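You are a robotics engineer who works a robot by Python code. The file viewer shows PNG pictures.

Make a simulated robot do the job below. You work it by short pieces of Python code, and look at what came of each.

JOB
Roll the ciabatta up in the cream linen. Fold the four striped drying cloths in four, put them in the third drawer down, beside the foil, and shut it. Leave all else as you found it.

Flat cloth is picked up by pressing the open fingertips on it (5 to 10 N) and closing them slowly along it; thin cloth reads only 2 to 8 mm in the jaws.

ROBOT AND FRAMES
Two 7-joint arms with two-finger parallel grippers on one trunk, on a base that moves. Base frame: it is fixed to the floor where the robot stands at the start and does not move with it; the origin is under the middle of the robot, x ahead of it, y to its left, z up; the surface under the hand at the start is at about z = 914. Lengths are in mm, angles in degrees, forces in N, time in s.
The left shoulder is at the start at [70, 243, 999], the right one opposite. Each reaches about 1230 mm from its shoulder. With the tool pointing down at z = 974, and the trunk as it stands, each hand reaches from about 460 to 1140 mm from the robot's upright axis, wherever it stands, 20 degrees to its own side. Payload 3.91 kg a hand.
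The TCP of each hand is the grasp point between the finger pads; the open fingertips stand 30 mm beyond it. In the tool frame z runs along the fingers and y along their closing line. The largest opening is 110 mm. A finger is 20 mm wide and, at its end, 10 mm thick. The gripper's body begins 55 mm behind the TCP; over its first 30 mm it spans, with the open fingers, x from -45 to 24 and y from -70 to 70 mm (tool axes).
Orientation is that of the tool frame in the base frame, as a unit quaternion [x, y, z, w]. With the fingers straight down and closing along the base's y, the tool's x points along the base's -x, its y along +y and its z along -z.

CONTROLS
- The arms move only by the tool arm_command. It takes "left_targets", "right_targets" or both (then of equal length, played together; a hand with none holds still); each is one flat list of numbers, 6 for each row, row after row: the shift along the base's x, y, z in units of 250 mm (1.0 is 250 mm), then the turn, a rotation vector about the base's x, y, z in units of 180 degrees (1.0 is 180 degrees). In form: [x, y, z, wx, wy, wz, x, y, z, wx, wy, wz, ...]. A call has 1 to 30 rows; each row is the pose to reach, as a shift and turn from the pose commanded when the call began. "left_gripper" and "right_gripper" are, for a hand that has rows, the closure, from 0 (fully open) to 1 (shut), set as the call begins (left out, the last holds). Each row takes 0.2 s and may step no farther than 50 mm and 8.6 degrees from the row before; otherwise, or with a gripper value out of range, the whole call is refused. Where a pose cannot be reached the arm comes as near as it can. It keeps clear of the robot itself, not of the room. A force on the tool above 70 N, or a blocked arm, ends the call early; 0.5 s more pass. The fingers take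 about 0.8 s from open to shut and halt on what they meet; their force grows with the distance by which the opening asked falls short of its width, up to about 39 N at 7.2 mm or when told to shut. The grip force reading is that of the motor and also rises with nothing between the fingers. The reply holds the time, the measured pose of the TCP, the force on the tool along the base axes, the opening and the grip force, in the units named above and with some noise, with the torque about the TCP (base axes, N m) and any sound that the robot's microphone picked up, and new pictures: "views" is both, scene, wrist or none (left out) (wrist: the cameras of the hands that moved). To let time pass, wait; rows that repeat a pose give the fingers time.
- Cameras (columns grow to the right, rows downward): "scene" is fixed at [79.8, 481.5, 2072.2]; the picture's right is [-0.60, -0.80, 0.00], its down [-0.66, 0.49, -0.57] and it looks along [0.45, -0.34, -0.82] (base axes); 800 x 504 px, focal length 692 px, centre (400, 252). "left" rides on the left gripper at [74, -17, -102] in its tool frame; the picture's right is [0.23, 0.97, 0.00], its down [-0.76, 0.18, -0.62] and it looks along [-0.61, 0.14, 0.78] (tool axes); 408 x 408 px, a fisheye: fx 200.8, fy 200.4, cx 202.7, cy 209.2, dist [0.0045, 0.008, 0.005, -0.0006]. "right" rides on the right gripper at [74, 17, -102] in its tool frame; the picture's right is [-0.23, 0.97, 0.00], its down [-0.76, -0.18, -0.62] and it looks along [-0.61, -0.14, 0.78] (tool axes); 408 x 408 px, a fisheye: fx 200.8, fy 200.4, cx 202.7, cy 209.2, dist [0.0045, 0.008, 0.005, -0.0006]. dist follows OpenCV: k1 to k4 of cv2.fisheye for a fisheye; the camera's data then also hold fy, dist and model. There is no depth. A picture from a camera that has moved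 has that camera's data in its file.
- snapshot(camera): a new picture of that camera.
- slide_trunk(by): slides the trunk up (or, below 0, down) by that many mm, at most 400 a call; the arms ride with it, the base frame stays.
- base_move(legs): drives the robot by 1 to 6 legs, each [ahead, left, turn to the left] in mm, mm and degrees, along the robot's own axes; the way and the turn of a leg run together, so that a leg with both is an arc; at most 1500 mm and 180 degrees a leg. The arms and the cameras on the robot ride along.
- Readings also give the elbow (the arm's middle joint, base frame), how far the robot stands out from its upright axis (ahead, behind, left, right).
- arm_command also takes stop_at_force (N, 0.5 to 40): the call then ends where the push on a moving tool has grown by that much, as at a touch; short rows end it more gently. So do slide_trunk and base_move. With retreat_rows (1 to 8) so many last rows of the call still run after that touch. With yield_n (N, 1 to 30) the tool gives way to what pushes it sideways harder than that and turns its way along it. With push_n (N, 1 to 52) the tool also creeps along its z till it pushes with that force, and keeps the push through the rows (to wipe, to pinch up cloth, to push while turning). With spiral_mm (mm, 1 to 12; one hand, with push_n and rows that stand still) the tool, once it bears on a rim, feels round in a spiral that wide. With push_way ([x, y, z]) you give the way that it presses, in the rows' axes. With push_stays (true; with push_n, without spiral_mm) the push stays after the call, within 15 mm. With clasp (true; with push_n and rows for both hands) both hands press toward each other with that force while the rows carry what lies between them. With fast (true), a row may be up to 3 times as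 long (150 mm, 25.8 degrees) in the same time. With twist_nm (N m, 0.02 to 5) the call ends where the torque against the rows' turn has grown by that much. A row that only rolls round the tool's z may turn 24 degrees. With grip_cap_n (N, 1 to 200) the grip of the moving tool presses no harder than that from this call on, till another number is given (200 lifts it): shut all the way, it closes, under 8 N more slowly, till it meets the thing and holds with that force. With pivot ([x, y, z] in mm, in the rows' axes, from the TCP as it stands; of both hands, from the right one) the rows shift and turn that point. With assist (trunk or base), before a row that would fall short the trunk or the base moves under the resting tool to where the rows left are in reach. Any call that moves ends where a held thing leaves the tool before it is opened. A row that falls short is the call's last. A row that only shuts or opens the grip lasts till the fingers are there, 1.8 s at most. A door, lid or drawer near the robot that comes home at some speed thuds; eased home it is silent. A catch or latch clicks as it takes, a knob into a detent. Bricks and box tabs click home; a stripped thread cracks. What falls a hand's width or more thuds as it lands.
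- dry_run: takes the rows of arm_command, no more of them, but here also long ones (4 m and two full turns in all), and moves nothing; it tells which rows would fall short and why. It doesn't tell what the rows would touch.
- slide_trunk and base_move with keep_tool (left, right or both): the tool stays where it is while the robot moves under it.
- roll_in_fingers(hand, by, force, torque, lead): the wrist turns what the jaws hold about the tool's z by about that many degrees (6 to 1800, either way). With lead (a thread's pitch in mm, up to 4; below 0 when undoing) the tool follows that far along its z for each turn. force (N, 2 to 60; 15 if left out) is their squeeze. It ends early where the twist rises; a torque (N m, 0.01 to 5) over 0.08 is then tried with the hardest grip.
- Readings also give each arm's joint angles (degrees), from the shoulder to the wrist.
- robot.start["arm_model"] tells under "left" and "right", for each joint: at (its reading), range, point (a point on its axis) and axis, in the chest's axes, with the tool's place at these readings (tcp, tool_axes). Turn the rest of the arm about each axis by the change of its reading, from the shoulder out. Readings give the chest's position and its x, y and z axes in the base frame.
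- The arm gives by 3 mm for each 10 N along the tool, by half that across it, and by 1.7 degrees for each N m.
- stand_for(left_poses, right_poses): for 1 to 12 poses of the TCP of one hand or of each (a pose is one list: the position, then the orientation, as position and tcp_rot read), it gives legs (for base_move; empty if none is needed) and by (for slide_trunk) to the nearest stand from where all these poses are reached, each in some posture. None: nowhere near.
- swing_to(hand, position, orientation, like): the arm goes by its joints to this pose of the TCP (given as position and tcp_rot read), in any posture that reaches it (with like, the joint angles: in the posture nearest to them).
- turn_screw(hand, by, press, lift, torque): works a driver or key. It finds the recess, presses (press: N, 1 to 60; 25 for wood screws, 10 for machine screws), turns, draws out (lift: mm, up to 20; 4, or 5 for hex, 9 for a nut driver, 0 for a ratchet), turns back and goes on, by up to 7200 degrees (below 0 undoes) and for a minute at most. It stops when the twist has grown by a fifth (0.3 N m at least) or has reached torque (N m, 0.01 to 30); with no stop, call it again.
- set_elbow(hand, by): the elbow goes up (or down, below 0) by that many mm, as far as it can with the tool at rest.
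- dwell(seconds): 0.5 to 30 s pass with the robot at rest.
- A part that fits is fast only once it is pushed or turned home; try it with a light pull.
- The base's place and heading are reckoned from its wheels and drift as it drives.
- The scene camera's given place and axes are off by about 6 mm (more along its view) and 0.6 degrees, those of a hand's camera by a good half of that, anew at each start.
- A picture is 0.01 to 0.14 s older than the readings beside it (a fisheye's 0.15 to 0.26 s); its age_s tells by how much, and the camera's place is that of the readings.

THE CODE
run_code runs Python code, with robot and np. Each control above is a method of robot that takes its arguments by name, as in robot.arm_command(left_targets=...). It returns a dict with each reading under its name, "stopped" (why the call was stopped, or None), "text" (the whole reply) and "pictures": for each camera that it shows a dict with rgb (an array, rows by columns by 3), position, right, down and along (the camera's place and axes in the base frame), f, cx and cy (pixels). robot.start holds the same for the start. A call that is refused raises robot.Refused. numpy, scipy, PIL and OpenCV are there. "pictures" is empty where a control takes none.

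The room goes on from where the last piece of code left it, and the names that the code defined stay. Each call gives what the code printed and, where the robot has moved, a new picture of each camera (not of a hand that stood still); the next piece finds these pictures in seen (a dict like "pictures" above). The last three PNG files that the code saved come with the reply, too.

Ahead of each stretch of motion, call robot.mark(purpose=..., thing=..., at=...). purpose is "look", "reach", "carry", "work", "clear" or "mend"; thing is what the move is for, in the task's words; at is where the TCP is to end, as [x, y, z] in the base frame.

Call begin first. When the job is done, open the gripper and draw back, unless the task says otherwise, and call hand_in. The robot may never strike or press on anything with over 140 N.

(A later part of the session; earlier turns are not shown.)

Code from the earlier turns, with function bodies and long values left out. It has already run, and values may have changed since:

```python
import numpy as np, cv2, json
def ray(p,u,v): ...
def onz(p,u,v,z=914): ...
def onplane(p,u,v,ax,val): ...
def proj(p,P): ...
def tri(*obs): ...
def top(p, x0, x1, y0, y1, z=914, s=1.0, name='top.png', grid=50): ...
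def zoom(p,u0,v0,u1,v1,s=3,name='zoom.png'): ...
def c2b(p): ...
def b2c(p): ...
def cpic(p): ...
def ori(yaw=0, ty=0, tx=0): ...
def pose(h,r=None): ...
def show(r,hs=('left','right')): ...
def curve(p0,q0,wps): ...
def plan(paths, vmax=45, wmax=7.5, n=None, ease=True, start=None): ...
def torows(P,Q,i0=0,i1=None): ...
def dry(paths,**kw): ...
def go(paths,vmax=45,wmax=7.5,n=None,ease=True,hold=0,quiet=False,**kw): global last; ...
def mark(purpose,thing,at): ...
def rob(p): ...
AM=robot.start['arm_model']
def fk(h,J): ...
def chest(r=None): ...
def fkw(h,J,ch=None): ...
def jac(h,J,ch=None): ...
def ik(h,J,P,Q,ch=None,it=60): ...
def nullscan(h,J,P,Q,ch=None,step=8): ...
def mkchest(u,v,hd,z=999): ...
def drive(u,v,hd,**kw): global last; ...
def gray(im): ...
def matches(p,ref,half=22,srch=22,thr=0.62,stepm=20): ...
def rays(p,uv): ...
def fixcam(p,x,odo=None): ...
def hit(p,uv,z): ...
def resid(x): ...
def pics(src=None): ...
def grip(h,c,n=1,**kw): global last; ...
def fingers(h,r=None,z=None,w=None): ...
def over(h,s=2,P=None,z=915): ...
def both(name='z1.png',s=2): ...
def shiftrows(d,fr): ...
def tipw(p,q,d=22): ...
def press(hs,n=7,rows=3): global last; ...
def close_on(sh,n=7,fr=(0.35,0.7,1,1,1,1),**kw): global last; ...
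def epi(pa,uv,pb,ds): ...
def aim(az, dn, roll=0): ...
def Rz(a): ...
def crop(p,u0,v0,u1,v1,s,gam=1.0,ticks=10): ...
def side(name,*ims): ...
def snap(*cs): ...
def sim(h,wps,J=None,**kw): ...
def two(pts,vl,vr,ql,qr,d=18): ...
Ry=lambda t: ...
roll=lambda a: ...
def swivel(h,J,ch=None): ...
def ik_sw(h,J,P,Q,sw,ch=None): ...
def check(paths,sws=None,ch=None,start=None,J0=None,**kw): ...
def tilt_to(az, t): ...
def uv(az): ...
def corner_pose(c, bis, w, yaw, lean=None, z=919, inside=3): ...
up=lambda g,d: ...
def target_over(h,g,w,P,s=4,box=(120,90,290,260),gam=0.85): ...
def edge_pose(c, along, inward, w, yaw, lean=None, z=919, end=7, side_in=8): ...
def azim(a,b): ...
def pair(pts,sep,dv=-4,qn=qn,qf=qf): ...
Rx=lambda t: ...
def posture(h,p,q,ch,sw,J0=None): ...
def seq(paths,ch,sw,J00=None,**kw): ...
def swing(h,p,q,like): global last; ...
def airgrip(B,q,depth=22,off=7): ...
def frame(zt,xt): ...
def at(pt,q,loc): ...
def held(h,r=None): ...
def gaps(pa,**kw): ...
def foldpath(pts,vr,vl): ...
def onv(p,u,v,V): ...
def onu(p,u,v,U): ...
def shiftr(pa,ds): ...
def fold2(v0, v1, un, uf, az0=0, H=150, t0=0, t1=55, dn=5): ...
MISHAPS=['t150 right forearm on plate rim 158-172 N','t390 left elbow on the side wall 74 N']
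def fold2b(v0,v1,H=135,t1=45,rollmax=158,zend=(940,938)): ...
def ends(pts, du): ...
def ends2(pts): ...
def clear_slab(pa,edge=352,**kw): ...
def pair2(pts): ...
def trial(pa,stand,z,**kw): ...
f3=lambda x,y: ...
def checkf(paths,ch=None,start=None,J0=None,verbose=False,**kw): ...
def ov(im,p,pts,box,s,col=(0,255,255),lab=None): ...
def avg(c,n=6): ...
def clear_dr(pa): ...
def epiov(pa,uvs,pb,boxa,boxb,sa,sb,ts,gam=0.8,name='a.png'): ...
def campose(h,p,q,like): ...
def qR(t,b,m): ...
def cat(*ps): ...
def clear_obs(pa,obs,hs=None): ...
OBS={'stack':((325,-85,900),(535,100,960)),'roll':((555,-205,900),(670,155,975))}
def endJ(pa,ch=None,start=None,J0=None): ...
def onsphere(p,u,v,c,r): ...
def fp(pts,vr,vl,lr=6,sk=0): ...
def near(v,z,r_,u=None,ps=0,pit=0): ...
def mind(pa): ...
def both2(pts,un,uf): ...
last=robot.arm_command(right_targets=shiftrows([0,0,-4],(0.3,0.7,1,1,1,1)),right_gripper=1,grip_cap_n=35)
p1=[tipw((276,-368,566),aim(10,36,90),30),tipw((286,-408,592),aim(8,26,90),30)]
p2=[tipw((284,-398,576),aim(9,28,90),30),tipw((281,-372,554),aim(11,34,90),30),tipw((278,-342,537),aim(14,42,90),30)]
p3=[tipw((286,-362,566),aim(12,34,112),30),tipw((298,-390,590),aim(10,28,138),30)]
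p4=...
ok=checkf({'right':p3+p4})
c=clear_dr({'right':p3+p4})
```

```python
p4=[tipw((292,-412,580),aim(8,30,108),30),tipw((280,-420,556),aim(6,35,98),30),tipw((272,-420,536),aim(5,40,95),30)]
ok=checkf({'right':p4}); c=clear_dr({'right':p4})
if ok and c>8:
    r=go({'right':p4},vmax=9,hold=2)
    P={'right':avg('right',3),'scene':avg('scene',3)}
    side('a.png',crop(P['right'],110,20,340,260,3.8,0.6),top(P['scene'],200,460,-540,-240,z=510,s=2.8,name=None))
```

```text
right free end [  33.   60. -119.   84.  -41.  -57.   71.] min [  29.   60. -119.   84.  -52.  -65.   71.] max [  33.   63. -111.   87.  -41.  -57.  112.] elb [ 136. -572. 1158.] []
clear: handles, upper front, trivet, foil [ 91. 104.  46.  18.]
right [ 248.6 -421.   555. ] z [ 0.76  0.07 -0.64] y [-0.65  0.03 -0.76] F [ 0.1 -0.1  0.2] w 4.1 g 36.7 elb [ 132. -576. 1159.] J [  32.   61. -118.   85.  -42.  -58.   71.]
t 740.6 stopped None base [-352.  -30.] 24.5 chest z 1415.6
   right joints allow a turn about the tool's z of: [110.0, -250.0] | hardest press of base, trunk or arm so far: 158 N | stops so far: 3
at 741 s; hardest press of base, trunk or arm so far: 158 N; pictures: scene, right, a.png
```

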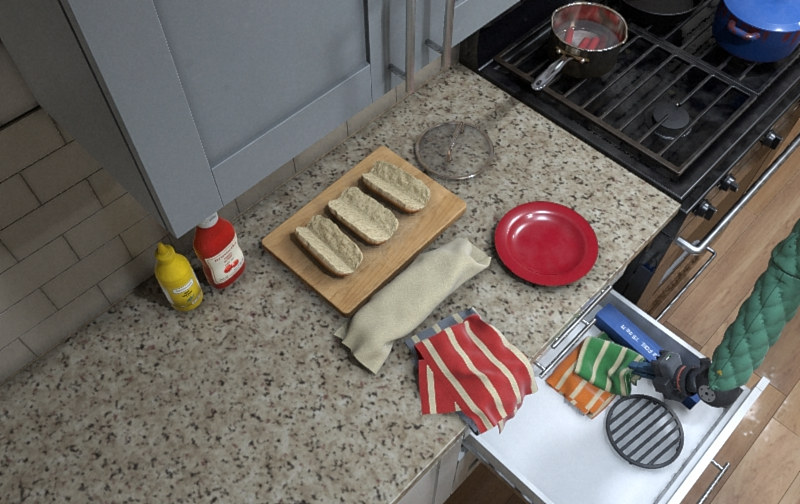

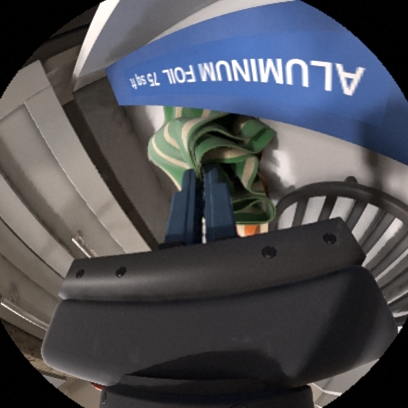

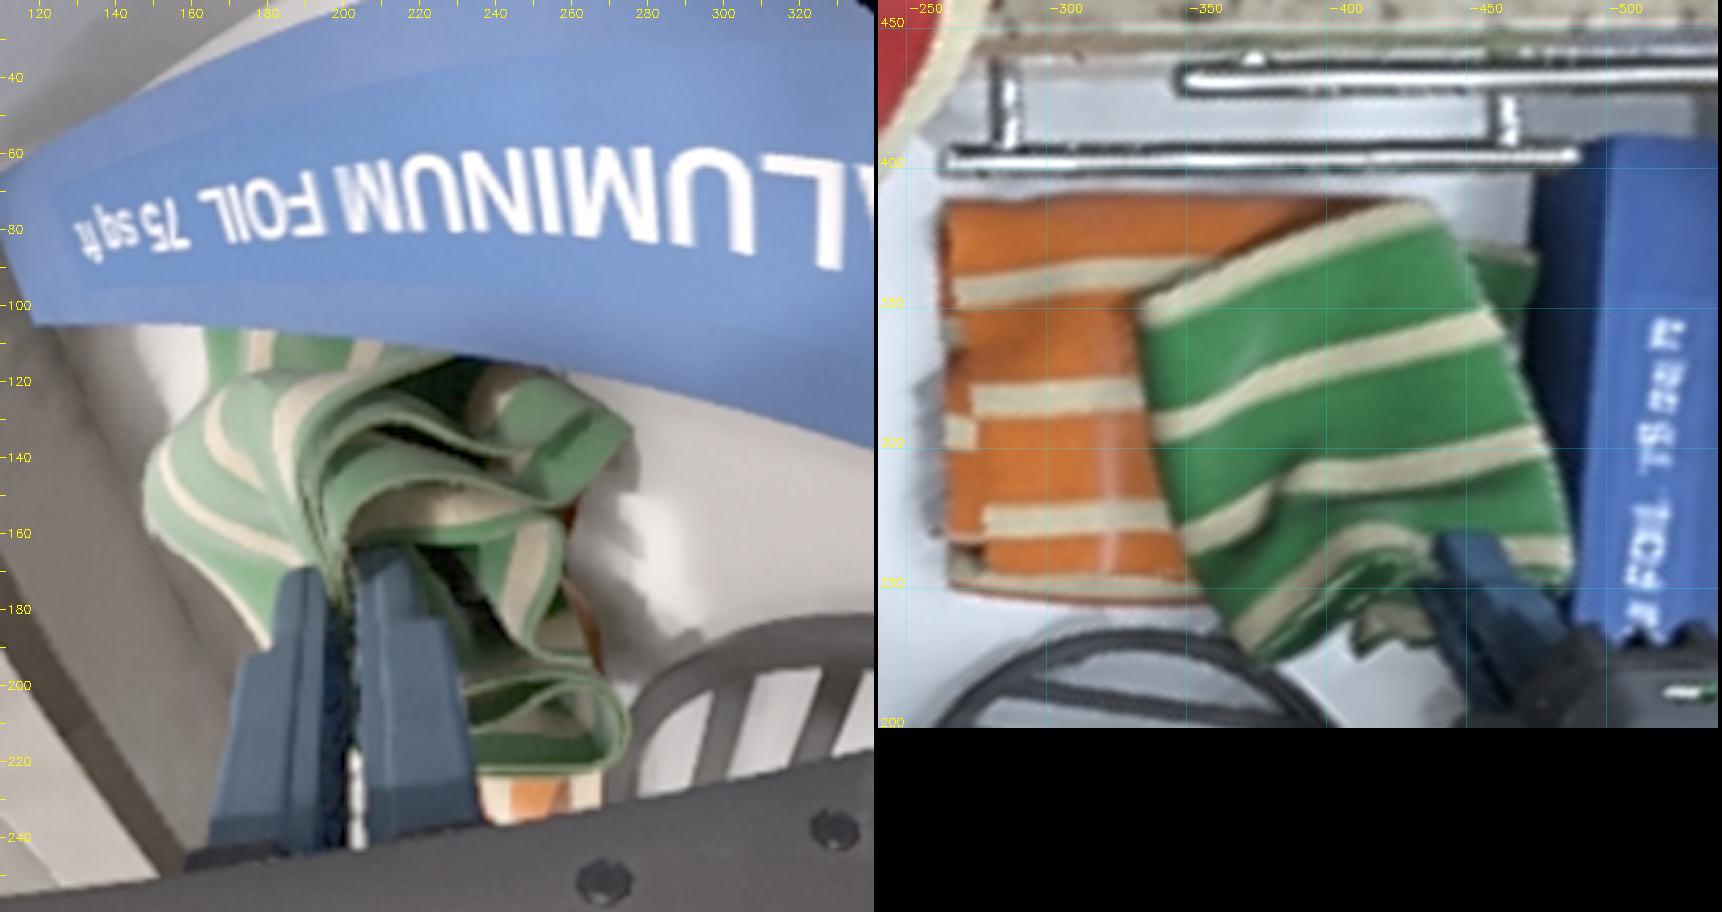

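```python
p5=[tipw((278,-395,531),aim(7,42,95),30),tipw((284,-348,530),aim(10,44,95),30)]
ok=checkf({'right':p5}); c=clear_dr({'right':p5})
if ok and c>8:
    r=go({'right':p5},vmax=9,hold=2)
    P={'right':avg('right',3),'scene':avg('scene',3)}
    side('a.png',crop(P['right'],110,20,340,260,3.8,0.6),top(P['scene'],200,460,-520,-220,z=510,s=2.8,name=None))
```

```text
right free end [  36.   58. -118.   86.  -38.  -52.   64.] min [  32.   58. -118.   84.  -41.  -57.   64.] max [  36.   60. -118.   86.  -38.  -52.   71.] elb [ 153. -551. 1151.] []
clear: handles, upper front, trivet, foil [100. 115.  45.  19.]
right [ 263.  -352.2  550.8] z [ 0.71  0.13 -0.69] y [-0.69 -0.03 -0.72] F [ 0.3 -0.2 -0.2] w 4.1 g 36.0 elb [ 154. -551. 1154.] J [  36.   58. -119.   86.  -38.  -53.   64.]
t 743.0 stopped None base [-352.  -30.] 24.5 chest z 1414.9
   right joints allow a turn about the tool's z of: [120.0, -250.0] | hardest press of base, trunk or arm so far: 158 N | stops so far: 3
at 743 s; hardest press of base, trunk or arm so far: 158 N; pictures: scene, right, a.png
```

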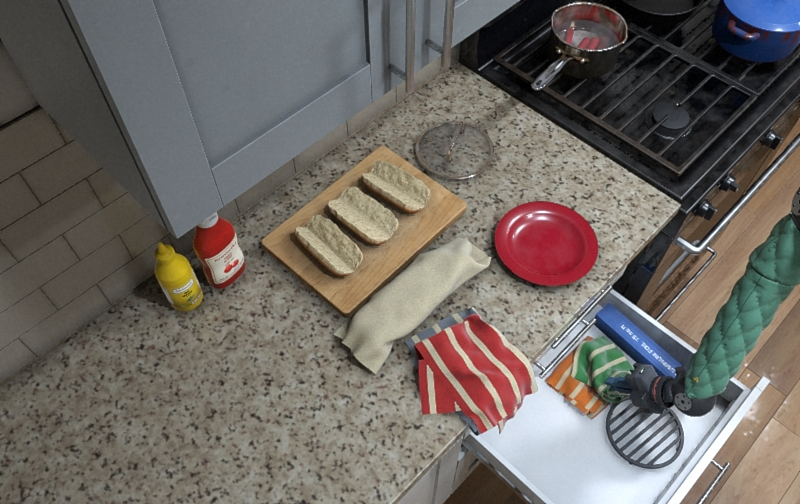

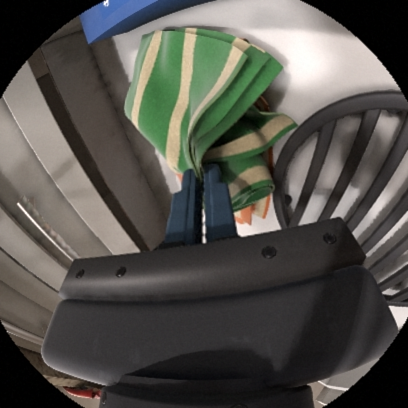

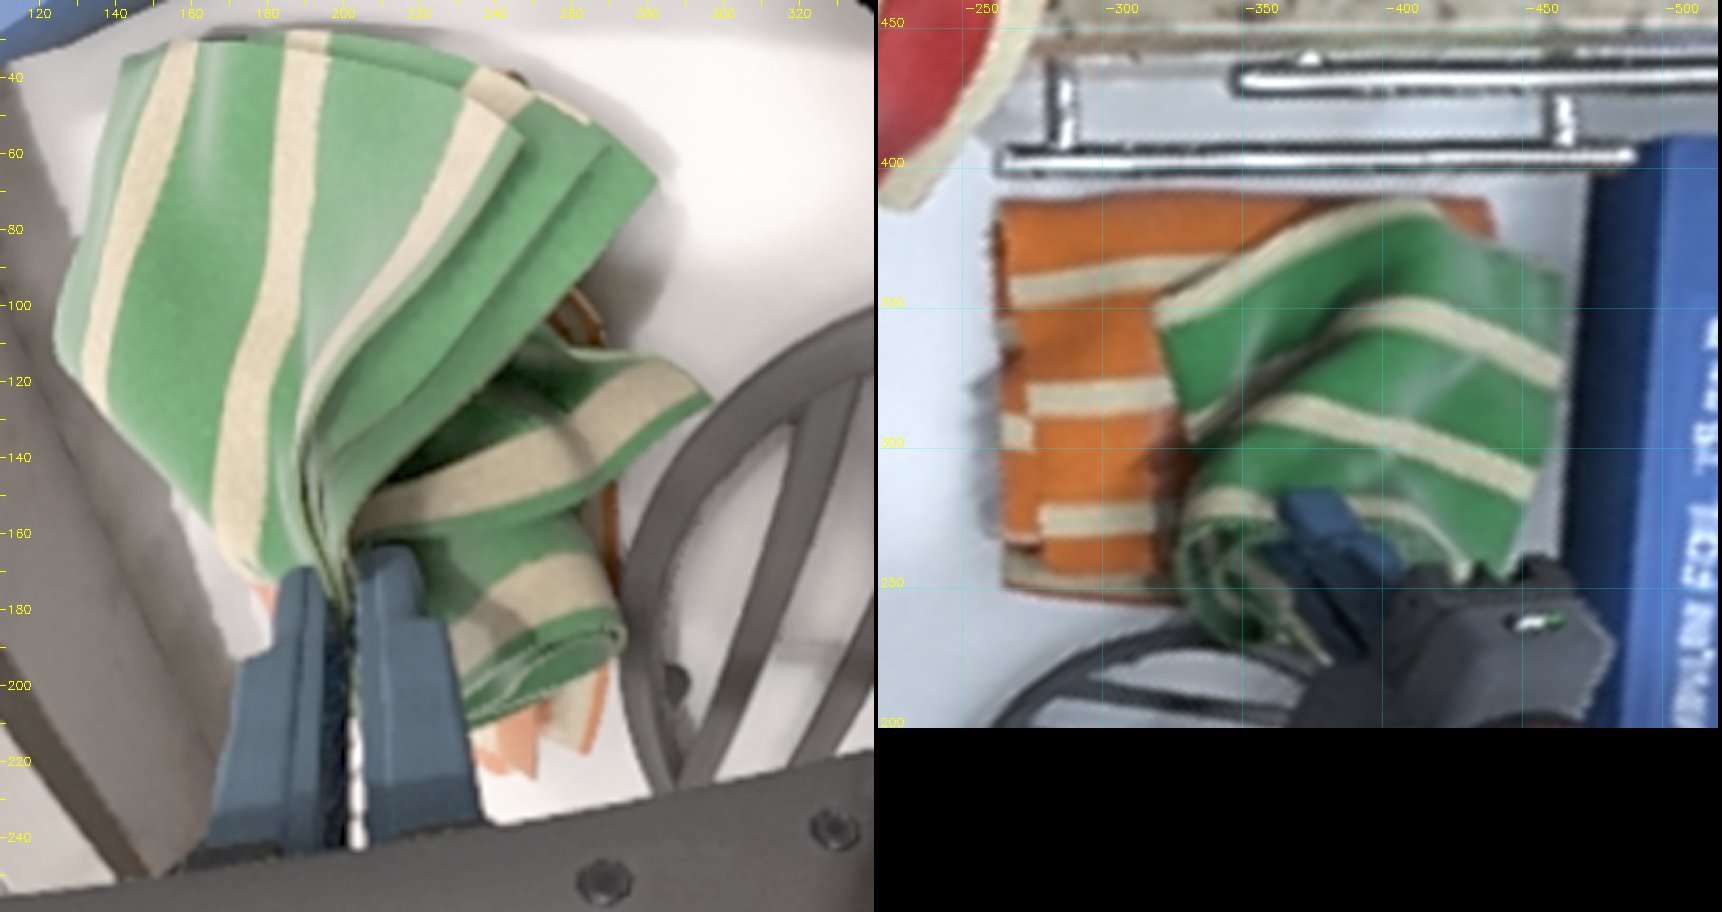

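```python
MISHAPS.append('t~726-745: green packet buckled on the orange one three times when laid with one hand')
print(last['text'][-900:])
print(robot.start['arm_model']['left']['range'])
ql_=aim(-22,30,-90); qr_=aim(12,30,90)
LP=[tipw((350,-275,640),ql_,30),tipw((275,-275,525),aim(-22,48,-90),30),tipw((250,-270,760),aim(-22,25,-90),30)]
RP=[tipw((350,-360,640),qr_,30),tipw((275,-360,525),aim(12,48,90),30),tipw((250,-360,760),aim(12,25,90),30)]
for stand in [(-352,-30,24.5),(-352,-30,0),(-380,-120,0),(-400,-200,-5),(-420,-260,0),(-420,-300,0)]:
  for z in (1415,1265,1150):
    ch=mkchest(*stand,z); res=[]
    for h,PP,sw in(('left',LP,-10),('right',RP,-10)):
        for p,q in PP:
            J=posture(h,p,q,ch,sw,[50,45,-70,95,20,-50,-50] if h=='left' else [36,58,-119,86,-38,-53,64])
            pp,Rm,pts,_=fkw(h,J,ch); rg=np.array(AM[h]['range']); mg=np.minimum(J-rg[:,0],rg[:,1]-J)
            res.append((h[0],int(np.linalg.norm(pp-p)),int(mg.min()),'J%d'%(mg.argmin()+1),int(J[5])))
    print(stand,z,res)
```

```text
1.29]
left_moment: [0.02, 0.3, 0.03]
left_width: 45.6
left_grip_force: 0.2
left_joint angles: [80.9, 62.3, -91.0, 114.6, 57.1, -35.6, -78.0]
left_elbow: [-431.0, 703.0, 1370.0]
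right_position: [311.1, -310.5, 550.8]
right_tcp_rot: [0.721, -0.57, 0.216, -0.329]
right_ft_force: [0.3, -0.2, -0.2]
right_mean force: [0.15, 0.0, -0.28]
right_moment: [0.02, -0.03, -0.05]
right_width: 4.1
right_grip_force: 36.0
right_joint angles: [36.4, 58.2, -119.3, 86.5, -38.1, -53.3, 64.2]
right_elbow: [232.0, -523.0, 1154.0]
right joints allow a turn about the tool's z of: [120.0, -250.0]
trunk travel left (down, up): [-861.0, 79.0]
robot x, y, heading: [-344.4, -80.9, 32.8]
stands out: [850.0, 270.0, 790.0, 780.0]
chest position: [-333.9, -74.4, 1414.9]
chest axes: [[0.8396, 0.5432, -0.0068], [-0.5432, 0.8396, 0.0006], [0.006, 0.0032, 1.0]]
hardest press of base, trunk or arm so far: 158 N
stops so far: 3
[[-66.0, 170.0], [-23.0, 147.0], [-147.0, 147.0], [2.0, 144.0], [-164.0, 164.0], [-115.0, 115.0], [-172.0, 172.0]]
(-352, -30, 24.5) 1415 [('l', 0, 3, 'J2', -39), ('l', 0, 0, 'J2', -33), ('l', 0, 10, 'J2', -60), ('r', 0, 37, 'J1', -17), ('r', 0, 38, 'J1', -18), ('r', 0, 19, 'J1', -16)]
(-352, -30, 24.5) 1265 [('l', 0, 8, 'J2', -50), ('l', 0, 6, 'J2', -49), ('l', 0, 12, 'J2', -68), ('r', 0, 27, 'J1', -24), ('r', 0, 28, 'J1', -30), ('r', 0, 11, 'J1', -24)]
(-352, -30, 24.5) 1150 [('l', 0, 10, 'J2', -57), ('l', 0, 8, 'J2', -58), ('l', 0, 12, 'J2', -74), ('r', 0, 20, 'J1', -31), ('r', 0, 21, 'J1', -39), ('r', 0, 3, 'J4', -32)]
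(-352, -30, 0) 1415 [('l', 0, 25, 'J2', -52), ('l', 0, 20, 'J2', -45), ('l', 0, 30, 'J2', -72), ('r', 0, 58, 'J4', -22), ('r', 0, 64, 'J4', -22), ('r', 0, 35, 'J4', -27)]
(-352, -30, 0) 1265 [('l', 0, 31, 'J2', -62), ('l', 0, 27, 'J2', -59), ('l', 0, 33, 'J2', -79), ('r', 0, 39, 'J4', -29), ('r', 0, 43, 'J4', -34), ('r', 0, 19, 'J4', -34)]
(-352, -30, 0) 1150 [('l', 0, 33, 'J2', -68), ('l', 0, 30, 'J2', -67), ('l', 0, 27, 'J4', -85), ('r', 0, 27, 'J4', -36), ('r', 0, 30, 'J4', -43), ('r', 0, 9, 'J4', -41)]
(-380, -120, 0) 1415 [('l', 0, 34, 'J2', -48), ('l', 0, 29, 'J2', -42), ('l', 0, 35, 'J3', -66), ('r', 0, 59, 'J4', -31), ('r', 0, 61, 'J2', -29), ('r', 0, 36, 'J4', -40)]
(-380, -120, 0) 1265 [('l', 0, 40, 'J2', -57), ('l', 0, 37, 'J2', -55), ('l', 0, 31, 'J4', -74), ('r', 0, 40, 'J4', -39), ('r', 0, 44, 'J4', -41), ('r', 0, 19, 'J4', -47)]
(-380, -120, 0) 1150 [('l', 0, 41, 'J4', -63), ('l', 0, 40, 'J2', -64), ('l', 0, 22, 'J4', -79), ('r', 0, 29, 'J4', -45), ('r', 0, 31, 'J4', -49), ('r', 0, 9, 'J4', -53)]
(-400, -200, -5) 1415 [('l', 0, 46, 'J2', -44), ('l', 0, 42, 'J2', -41), ('l', 0, 42, 'J4', -61), ('r', 0, 54, 'J2', -37), ('r', 0, 51, 'J2', -34), ('r', 0, 39, 'J4', -50)]
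(-400, -200, -5) 1265 [('l', 0, 47, 'J4', -53), ('l', 0, 47, 'J3', -53), ('l', 0, 26, 'J4', -69), ('r', 0, 45, 'J4', -45), ('r', 0, 48, 'J4', -46), ('r', 0, 23, 'J4', -56)]
(-400, -200, -5) 1150 [('l', 0, 36, 'J4', -59), ('l', 0, 39, 'J4', -61), ('l', 0, 17, 'J4', -74), ('r', 0, 33, 'J4', -51), ('r', 0, 36, 'J4', -54), ('r', 0, 13, 'J4', -62)]
(-420, -260, 0) 1415 [('l', 0, 46, 'J2', -38), ('l', 0, 42, 'J2', -35), ('l', 0, 43, 'J4', -53), ('r', 0, 53, 'J2', -41), ('r', 0, 50, 'J2', -38), ('r', 0, 40, 'J4', -56)]
(-420, -260, 0) 1265 [('l', 0, 49, 'J4', -46), ('l', 0, 49, 'J3', -47), ('l', 0, 27, 'J4', -60), ('r', 0, 45, 'J4', -49), ('r', 0, 49, 'J4', -49), ('r', 0, 24, 'J4', -63)]
(-420, -260, 0) 1150 [('l', 0, 38, 'J4', -52), ('l', 0, 40, 'J4', -56), ('l', 0, 18, 'J4', -66), ('r', 0, 34, 'J4', -56), ('r', 0, 36, 'J4', -58), ('r', 0, 14, 'J4', -69)]
(-420, -300, 0) 1415 [('l', 0, 49, 'J2', -35), ('l', 0, 46, 'J2', -33), ('l', 0, 42, 'J4', -50), ('r', 0, 50, 'J2', -44), ('r', 0, 47, 'J2', -40), ('r', 0, 41, 'J4', -60)]
(-420, -300, 0) 1265 [('l', 0, 47, 'J4', -43), ('l', 0, 51, 'J4', -45), ('l', 0, 26, 'J4', -57), ('r', 0, 46, 'J4', -52), ('r', 0, 50, 'J4', -52), ('r', 0, 25, 'J4', -67)]
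(-420, -300, 0) 1150 [('l', 0, 36, 'J4', -50), ('l', 0, 39, 'J4', -54), ('l', 0, 16, 'J4', -62), ('r', 0, 35, 'J4', -59), ('r', 0, 38, 'J4', -60), ('r', 0, 16, 'J4', -73)]
at 743 s; hardest press of base, trunk or arm so far: 158 N; pictures: none, as the robot has not moved
```

```python
back=[tipw((290,-355,620),aim(11,34,90),30),tipw((255,-290,790),aim(13,36,90),30),tipw((222,-20,940),aim(16,38,90),30),tipw((270,200,1070),aim(18,36,90),30),tipw((420,275,1075),aim(14,34,90),30),tipw((470,290,1040),aim(13,34,90),30)]
layc=[tipw((468,285,990),aim(13,37,90),30),tipw((440,272,955),aim(13,40,90),30),tipw((395,262,938),aim(13,32,90),30)]
pa={'right':back+layc}
ok=checkf(pa,verbose=True); c=clear_slab(pa,edge=360); c2=clear_obs(pa,OBS); c3=clear_dr({'right':back[:3]})
```

```text
right free end [ 63.  29. -98. 105.   3. -85.  13.] min [  36.   29. -120.   86.  -45.  -99.    5.] max [ 71.  78. -93. 138.  15. -53.  64.] elb [ 307. -253. 1190.] []
[[  36   58 -119   86  -38  -53   64  156 -548 1151  128 -376  682]
 [  39   65 -120   97  -45  -62   58  148 -594 1207  111 -390  751]
 [  46   75 -120  115  -40  -62   45  128 -643 1284   91 -355  876]
 [  50   77 -118  128  -32  -66   33  128 -649 1303   73 -288  961]
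 [  53   69 -115  135  -21  -77   23  177 -596 1268   60 -177 1021]
 [  58   57 -110  138   -9  -88   17  240 -502 1231   55  -63 1078]
 [  63   45 -102  137    3  -97   13  293 -393 1226   68   48 1152]
 [  68   36  -96  130   11  -98   10  321 -305 1241   99  142 1199]
 [  71   32  -94  116   14  -91    7  331 -268 1256  196  210 1199]
 [  70   29  -93  101   14  -81    5  330 -242 1247  293  249 1155]
 [  64   30  -97  103    6  -82   11  310 -253 1197  234  224 1066]]
right body clearance to the slab 42
right stack 42; right roll 169; 
clear: handles, upper front, trivet, foil [ 78. 111.  47.  45.]
at 743 s; hardest press of base, trunk or arm so far: 158 N; pictures: none, as the robot has not moved
```

```python
mark('mend','folded green drying cloth',layc[-1][0])
r=go({'right':back},vmax=36,quiet=True)
if not r['stopped']: r=go({'right':layc},vmax=16,hold=1)
P={k:avg(k,2) for k in('right','scene','left')}
side('a.png',crop(P['right'],110,20,340,260,3.8,0.6),crop(P['scene'],290,380,470,504,5.5,0.8))
```

```text
right [368.8 256.6 953.6] z [ 0.83  0.19 -0.53] y [-0.52 -0.12 -0.85] F [0.2 0.2 0.3] w 4.1 g 37.1 elb [ 305. -259. 1189.] J [ 63.  30. -98. 106.   2. -86.  13.]
t 754.7 stopped None base [-352.  -30.] 24.5 chest z 1415.5
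   right joints allow a turn about the tool's z of: [230.0, -220.0] | hardest press of base, trunk or arm so far: 158 N | stops so far: 3
at 755 s; hardest press of base, trunk or arm so far: 158 N; pictures: scene, right, a.png
```

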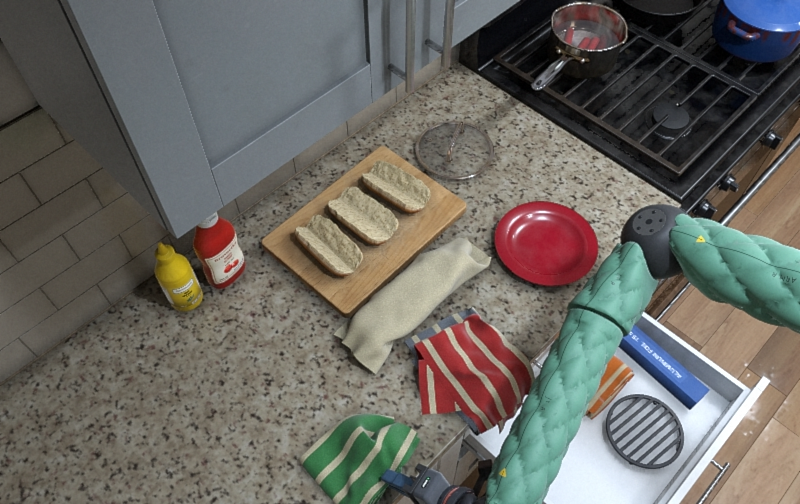

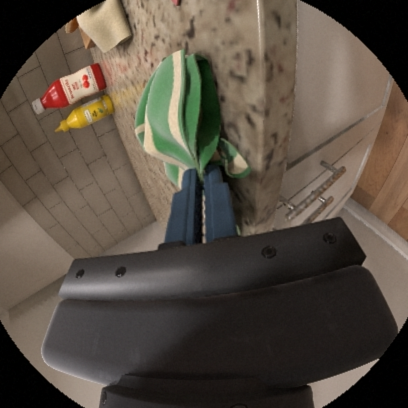

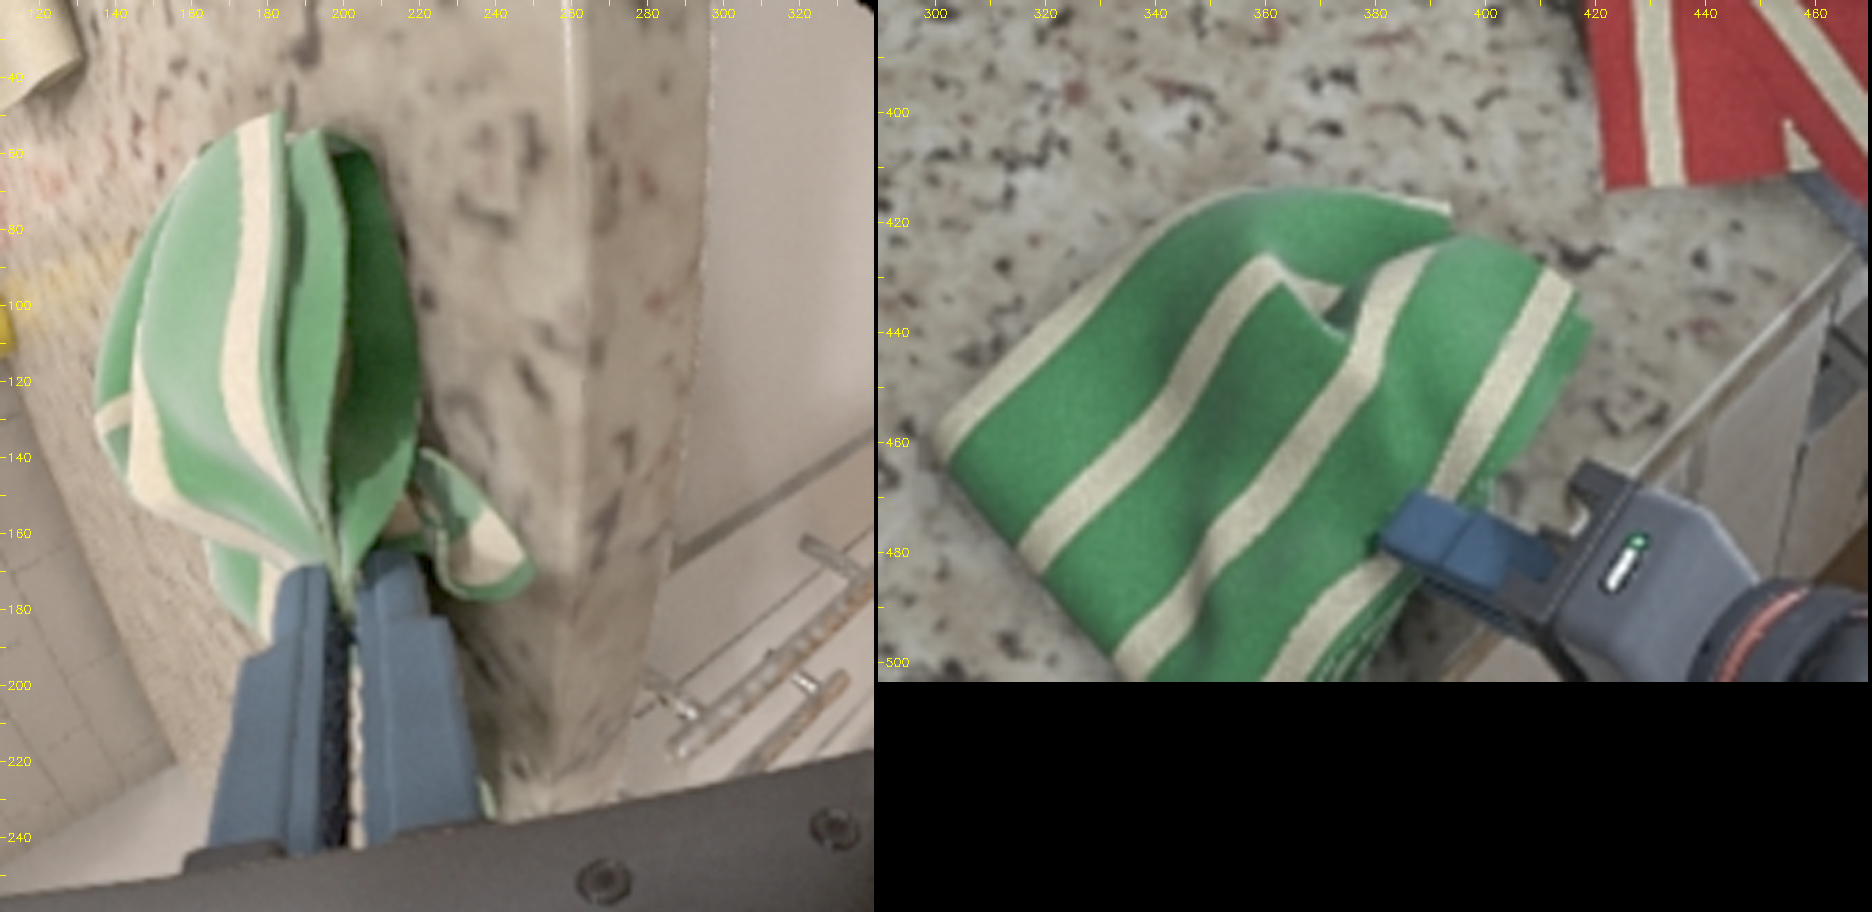

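```python
qln=aim(-22,3,-90)
pa={'right':[tipw((372,262,931),aim(13,18,90),30),tipw((352,262,925),aim(13,5,90),30)],
    'left':[tipw((290,440,1030),aim(-18,22,-85),30),tipw((295,368,925),qln,30)]}
ok=checkf(pa); c=clear_slab(pa,edge=360); m=mind(pa)
if c>15 and m>25:
    mark('mend','folded green drying cloth',pa['left'][-1][0])
    r=go(pa,vmax=32,hold=1,left_gripper=1-60/110)
    P={k:avg(k,2) for k in('right','scene','left')}
    im=crop(P['left'],110,60,300,260,4.4,0.7); ov(im,P['left'],[[360,v,z] for v in range(250,450,25) for z in(914,886)],(110,60),4.4,lab=[v for v in range(250,450,25) for z in(0,1)])
    side('a.png',im,top(P['scene'],290,540,130,380,s=3,z=922,name=None))
```

```text
right free end [  59.   25. -107.  102.  -28.  -97.   22.] min [  59.   25. -107.  102.  -28.  -97.   13.] max [ 62.  30. -98. 105.   2. -85.  22.] elb [ 286. -221. 1146.] []
left free end [ 18.  41. -48. 102.  -3.   4. -47.] min [ 18.  41. -91. 102.  -3. -35. -78.] max [ 81.  62. -48. 115.  57.   4. -45.] elb [-383.  591. 1016.] ['sing']
right body clearance to the slab 52
left body clearance to the slab 127
hand to hand 79
right [323.5 254.8 928. ] z [ 0.97  0.23 -0.09] y [-0.09 -0.02 -1.  ] F [ 0.2 -0.1  0.8] w 4.1 g 37.0 elb [ 286. -226. 1150.] J [  59.   26. -108.  103.  -28.  -98.   22.]
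left [267.2 378.8 926.8] z [ 0.93 -0.38 -0.05] y [ 0.05 -0.02  1.  ] F [ 3.  -1.6  2.3] w 59.7 g 0.0 elb [-388.  589. 1018.] J [ 18.  41. -48. 103.   1.   4. -51.]
t 757.6 stopped None base [-352.  -30.] 24.5 chest z 1415.6
   left joints allow a turn about the tool's z of: [190.0, -290.0] | right joints allow a turn about the tool's z of: [200.0, -230.0] | hardest press of base, trunk or arm so far: 158 N | stops so far: 3
at 758 s; hardest press of base, trunk or arm so far: 158 N; pictures: scene, right, left, a.png
```

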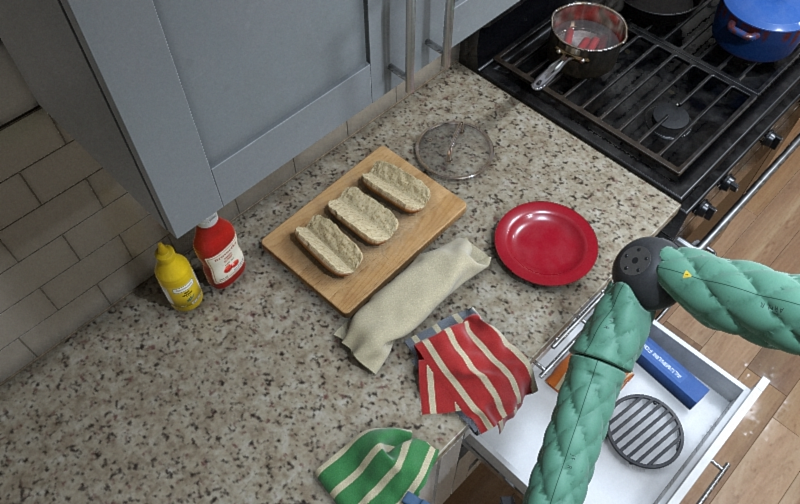

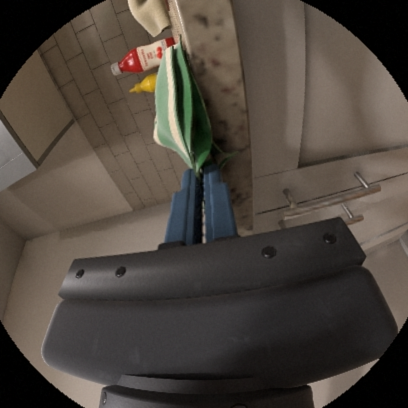

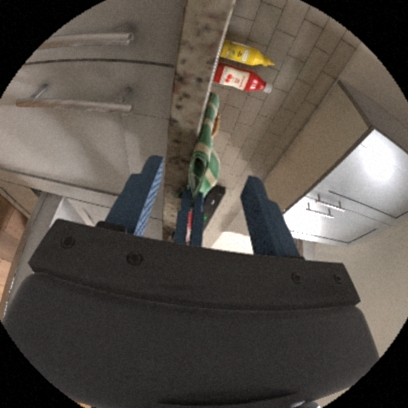

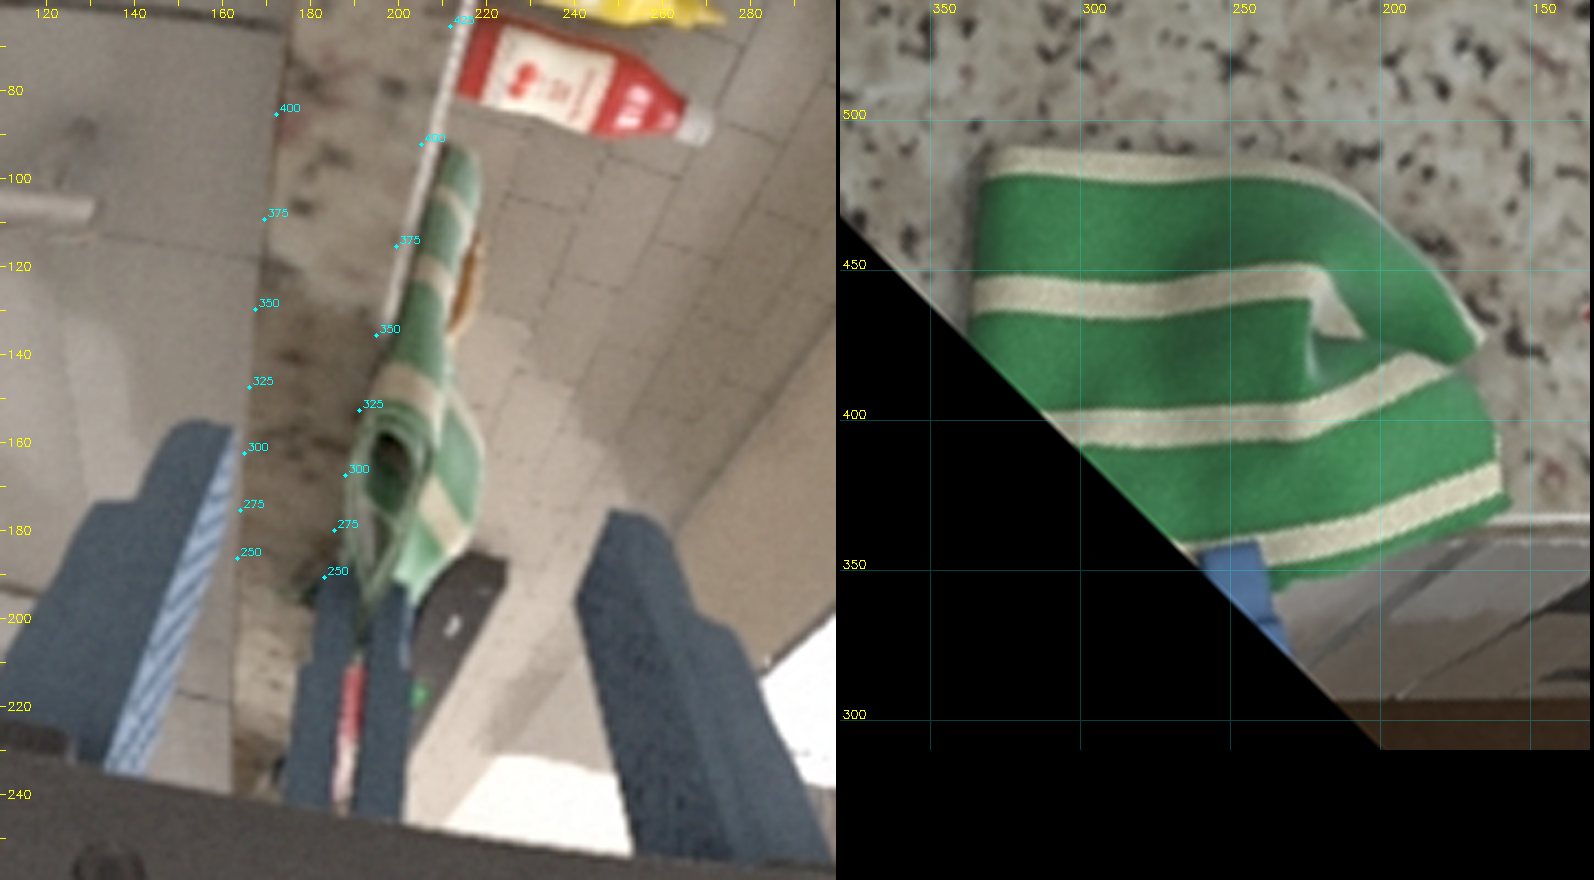

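```python
print(onu(P['left'],200,151,343).round())
qln=aim(-20,3,-90)
pa={'right':[tipw((346,262,925),aim(14,5,90),30),tipw((342,262,925),aim(15,5,90),30)],'left':[tipw((325,343,921),qln,30),tipw((353,333,922),qln,30)]}
m=mind(pa)
if m>15:
    r=go(pa,vmax=14,quiet=True)
    P0={'left':avg('left',2)}
    grip('left',1,n=8,grip_cap_n=35)
    P={'left':avg('left',2)}
    side('a.png',crop(P0['left'],140,90,280,250,5,0.7),crop(P['left'],140,90,280,250,5,0.7))
```

```text
[343. 347. 922.]
hand to hand 35
left [324.6 343.  924. ] z [ 0.94 -0.34 -0.06] y [ 0.05 -0.02  1.  ] F [ 2.8 -1.6  2.2] w 5.3 g 38.9 elb [-334.  555.  993.] J [ 21.  34. -49.  99.  -1.  -0. -52.]
t 762.5 stopped None base [-352.  -30.] 24.5 chest z 1415.6
   left joints allow a turn about the tool's z of: [280.0, -360.0] | hardest press of base, trunk or arm so far: 158 N | stops so far: 3
at 763 s; hardest press of base, trunk or arm so far: 158 N; pictures: scene, right, left, a.png
```

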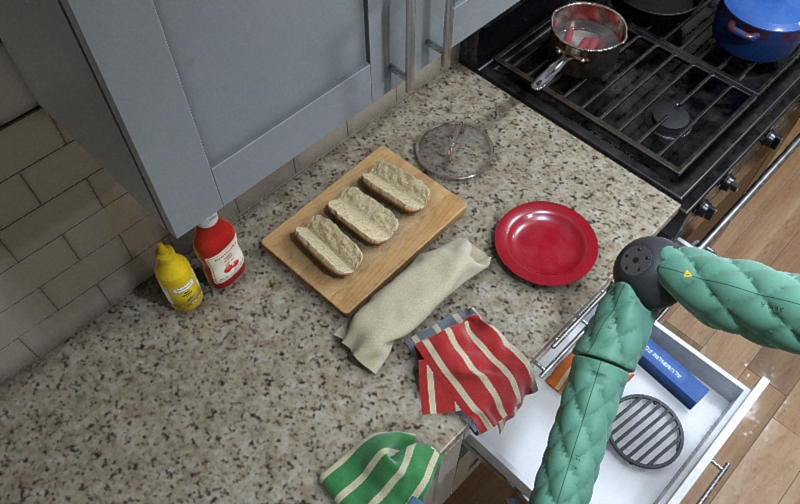

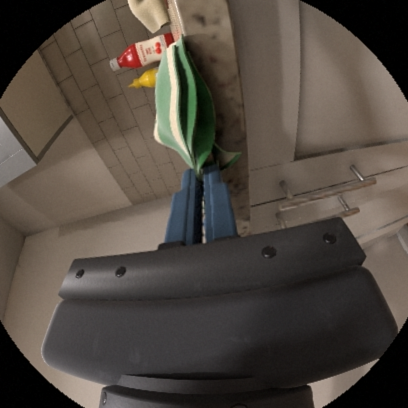

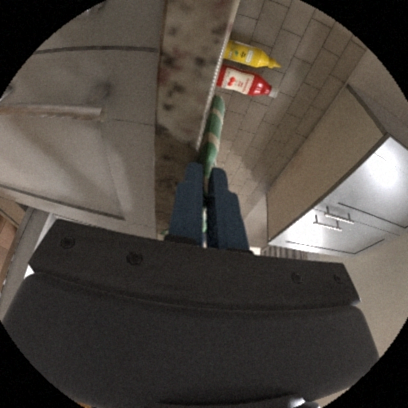

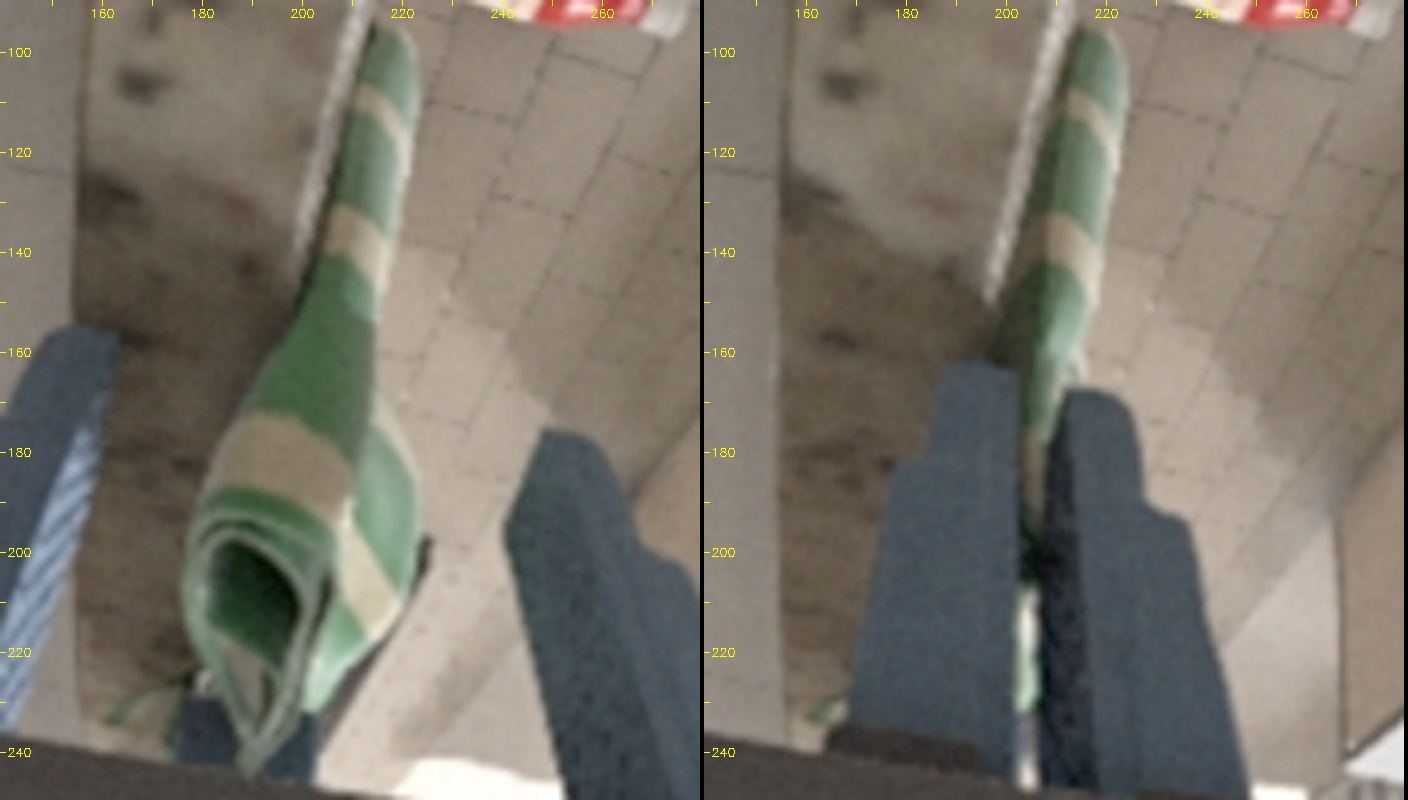

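```python
def setpair():
    global PAIR
    pr,qr=pose('right'); pl,ql=pose('left'); c=pr+qr.apply([0,0,30])
    PAIR={'right':(pr-c,qr),'left':(pl-c,ql)}; return c
def pairp(pts):
    out={'right':[],'left':[]}
    for u,v,z,pit,*yw in pts:
        T=Rz(yw[0] if yw else 0)*Ry(pit)
        for h in out: out[h].append((np.array([u,v,z],float)+T.apply(PAIR[h][0]),T*PAIR[h][1]))
    return out
print(setpair())
pa=pairp([(360,260,985,14),(410,255,1060,32),(440,255,1085,40)])
ok=checkf(pa); c=min(clear_slab(pa,edge=360),clear_obs(pa,OBS))
if c>20:
    r=go(pa,vmax=24,hold=3)
    P={k:avg(k,2) for k in('right','scene')}
    side('a.png',crop(P['right'],130,20,360,260,3.8,0.6),crop(P['scene'],270,370,450,504,5.5,0.8))
```

```text
[342.00283715 261.52100519 924.88437605]
right free end [ 71.  36. -87. 110.  26. -80.   7.] min [  59.   26. -108.  103.  -29.  -96.    7.] max [ 71.  36. -87. 113.  26. -80.  22.] elb [ 331. -299. 1268.] []
left free end [ 74.  37. -90.  99.  61. -34. -53.] min [ 21.  34. -90.  98.  -1. -34. -53.] max [ 74.  42. -50. 105.  61.   0. -44.] elb [-116.  676. 1289.] ['sing']
right body clearance to the slab 79
left body clearance to the slab 65
right stack 66; right roll 242; left stack 226; left roll 290; 
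right [ 420.   247.5 1105.1] z [ 0.68  0.26 -0.68] y [-0.7  -0.02 -0.71] F [ 0.   0.  -0.1] w 4.1 g 37.1 elb [ 330. -304. 1270.] J [ 71.  36. -87. 112.  26. -81.   8.]
left [ 426.1  336.9 1094.8] z [ 0.69 -0.34 -0.64] y [ 0.68 -0.02  0.73] F [ 1.9 -0.3  1.4] w 5.1 g 38.6 elb [-129.  675. 1271.] J [ 71.  38. -85. 101.  58. -37. -54.]
t 766.1 stopped None base [-352.  -30.] 24.5 chest z 1415.6
   left joints allow a turn about the tool's z of: [250.0, -280.0] | right joints allow a turn about the tool's z of: [230.0, -220.0] | hardest press of base, trunk or arm so far: 158 N | stops so far: 3
at 767 s; hardest press of base, trunk or arm so far: 158 N; pictures: scene, right, left, a.png
```

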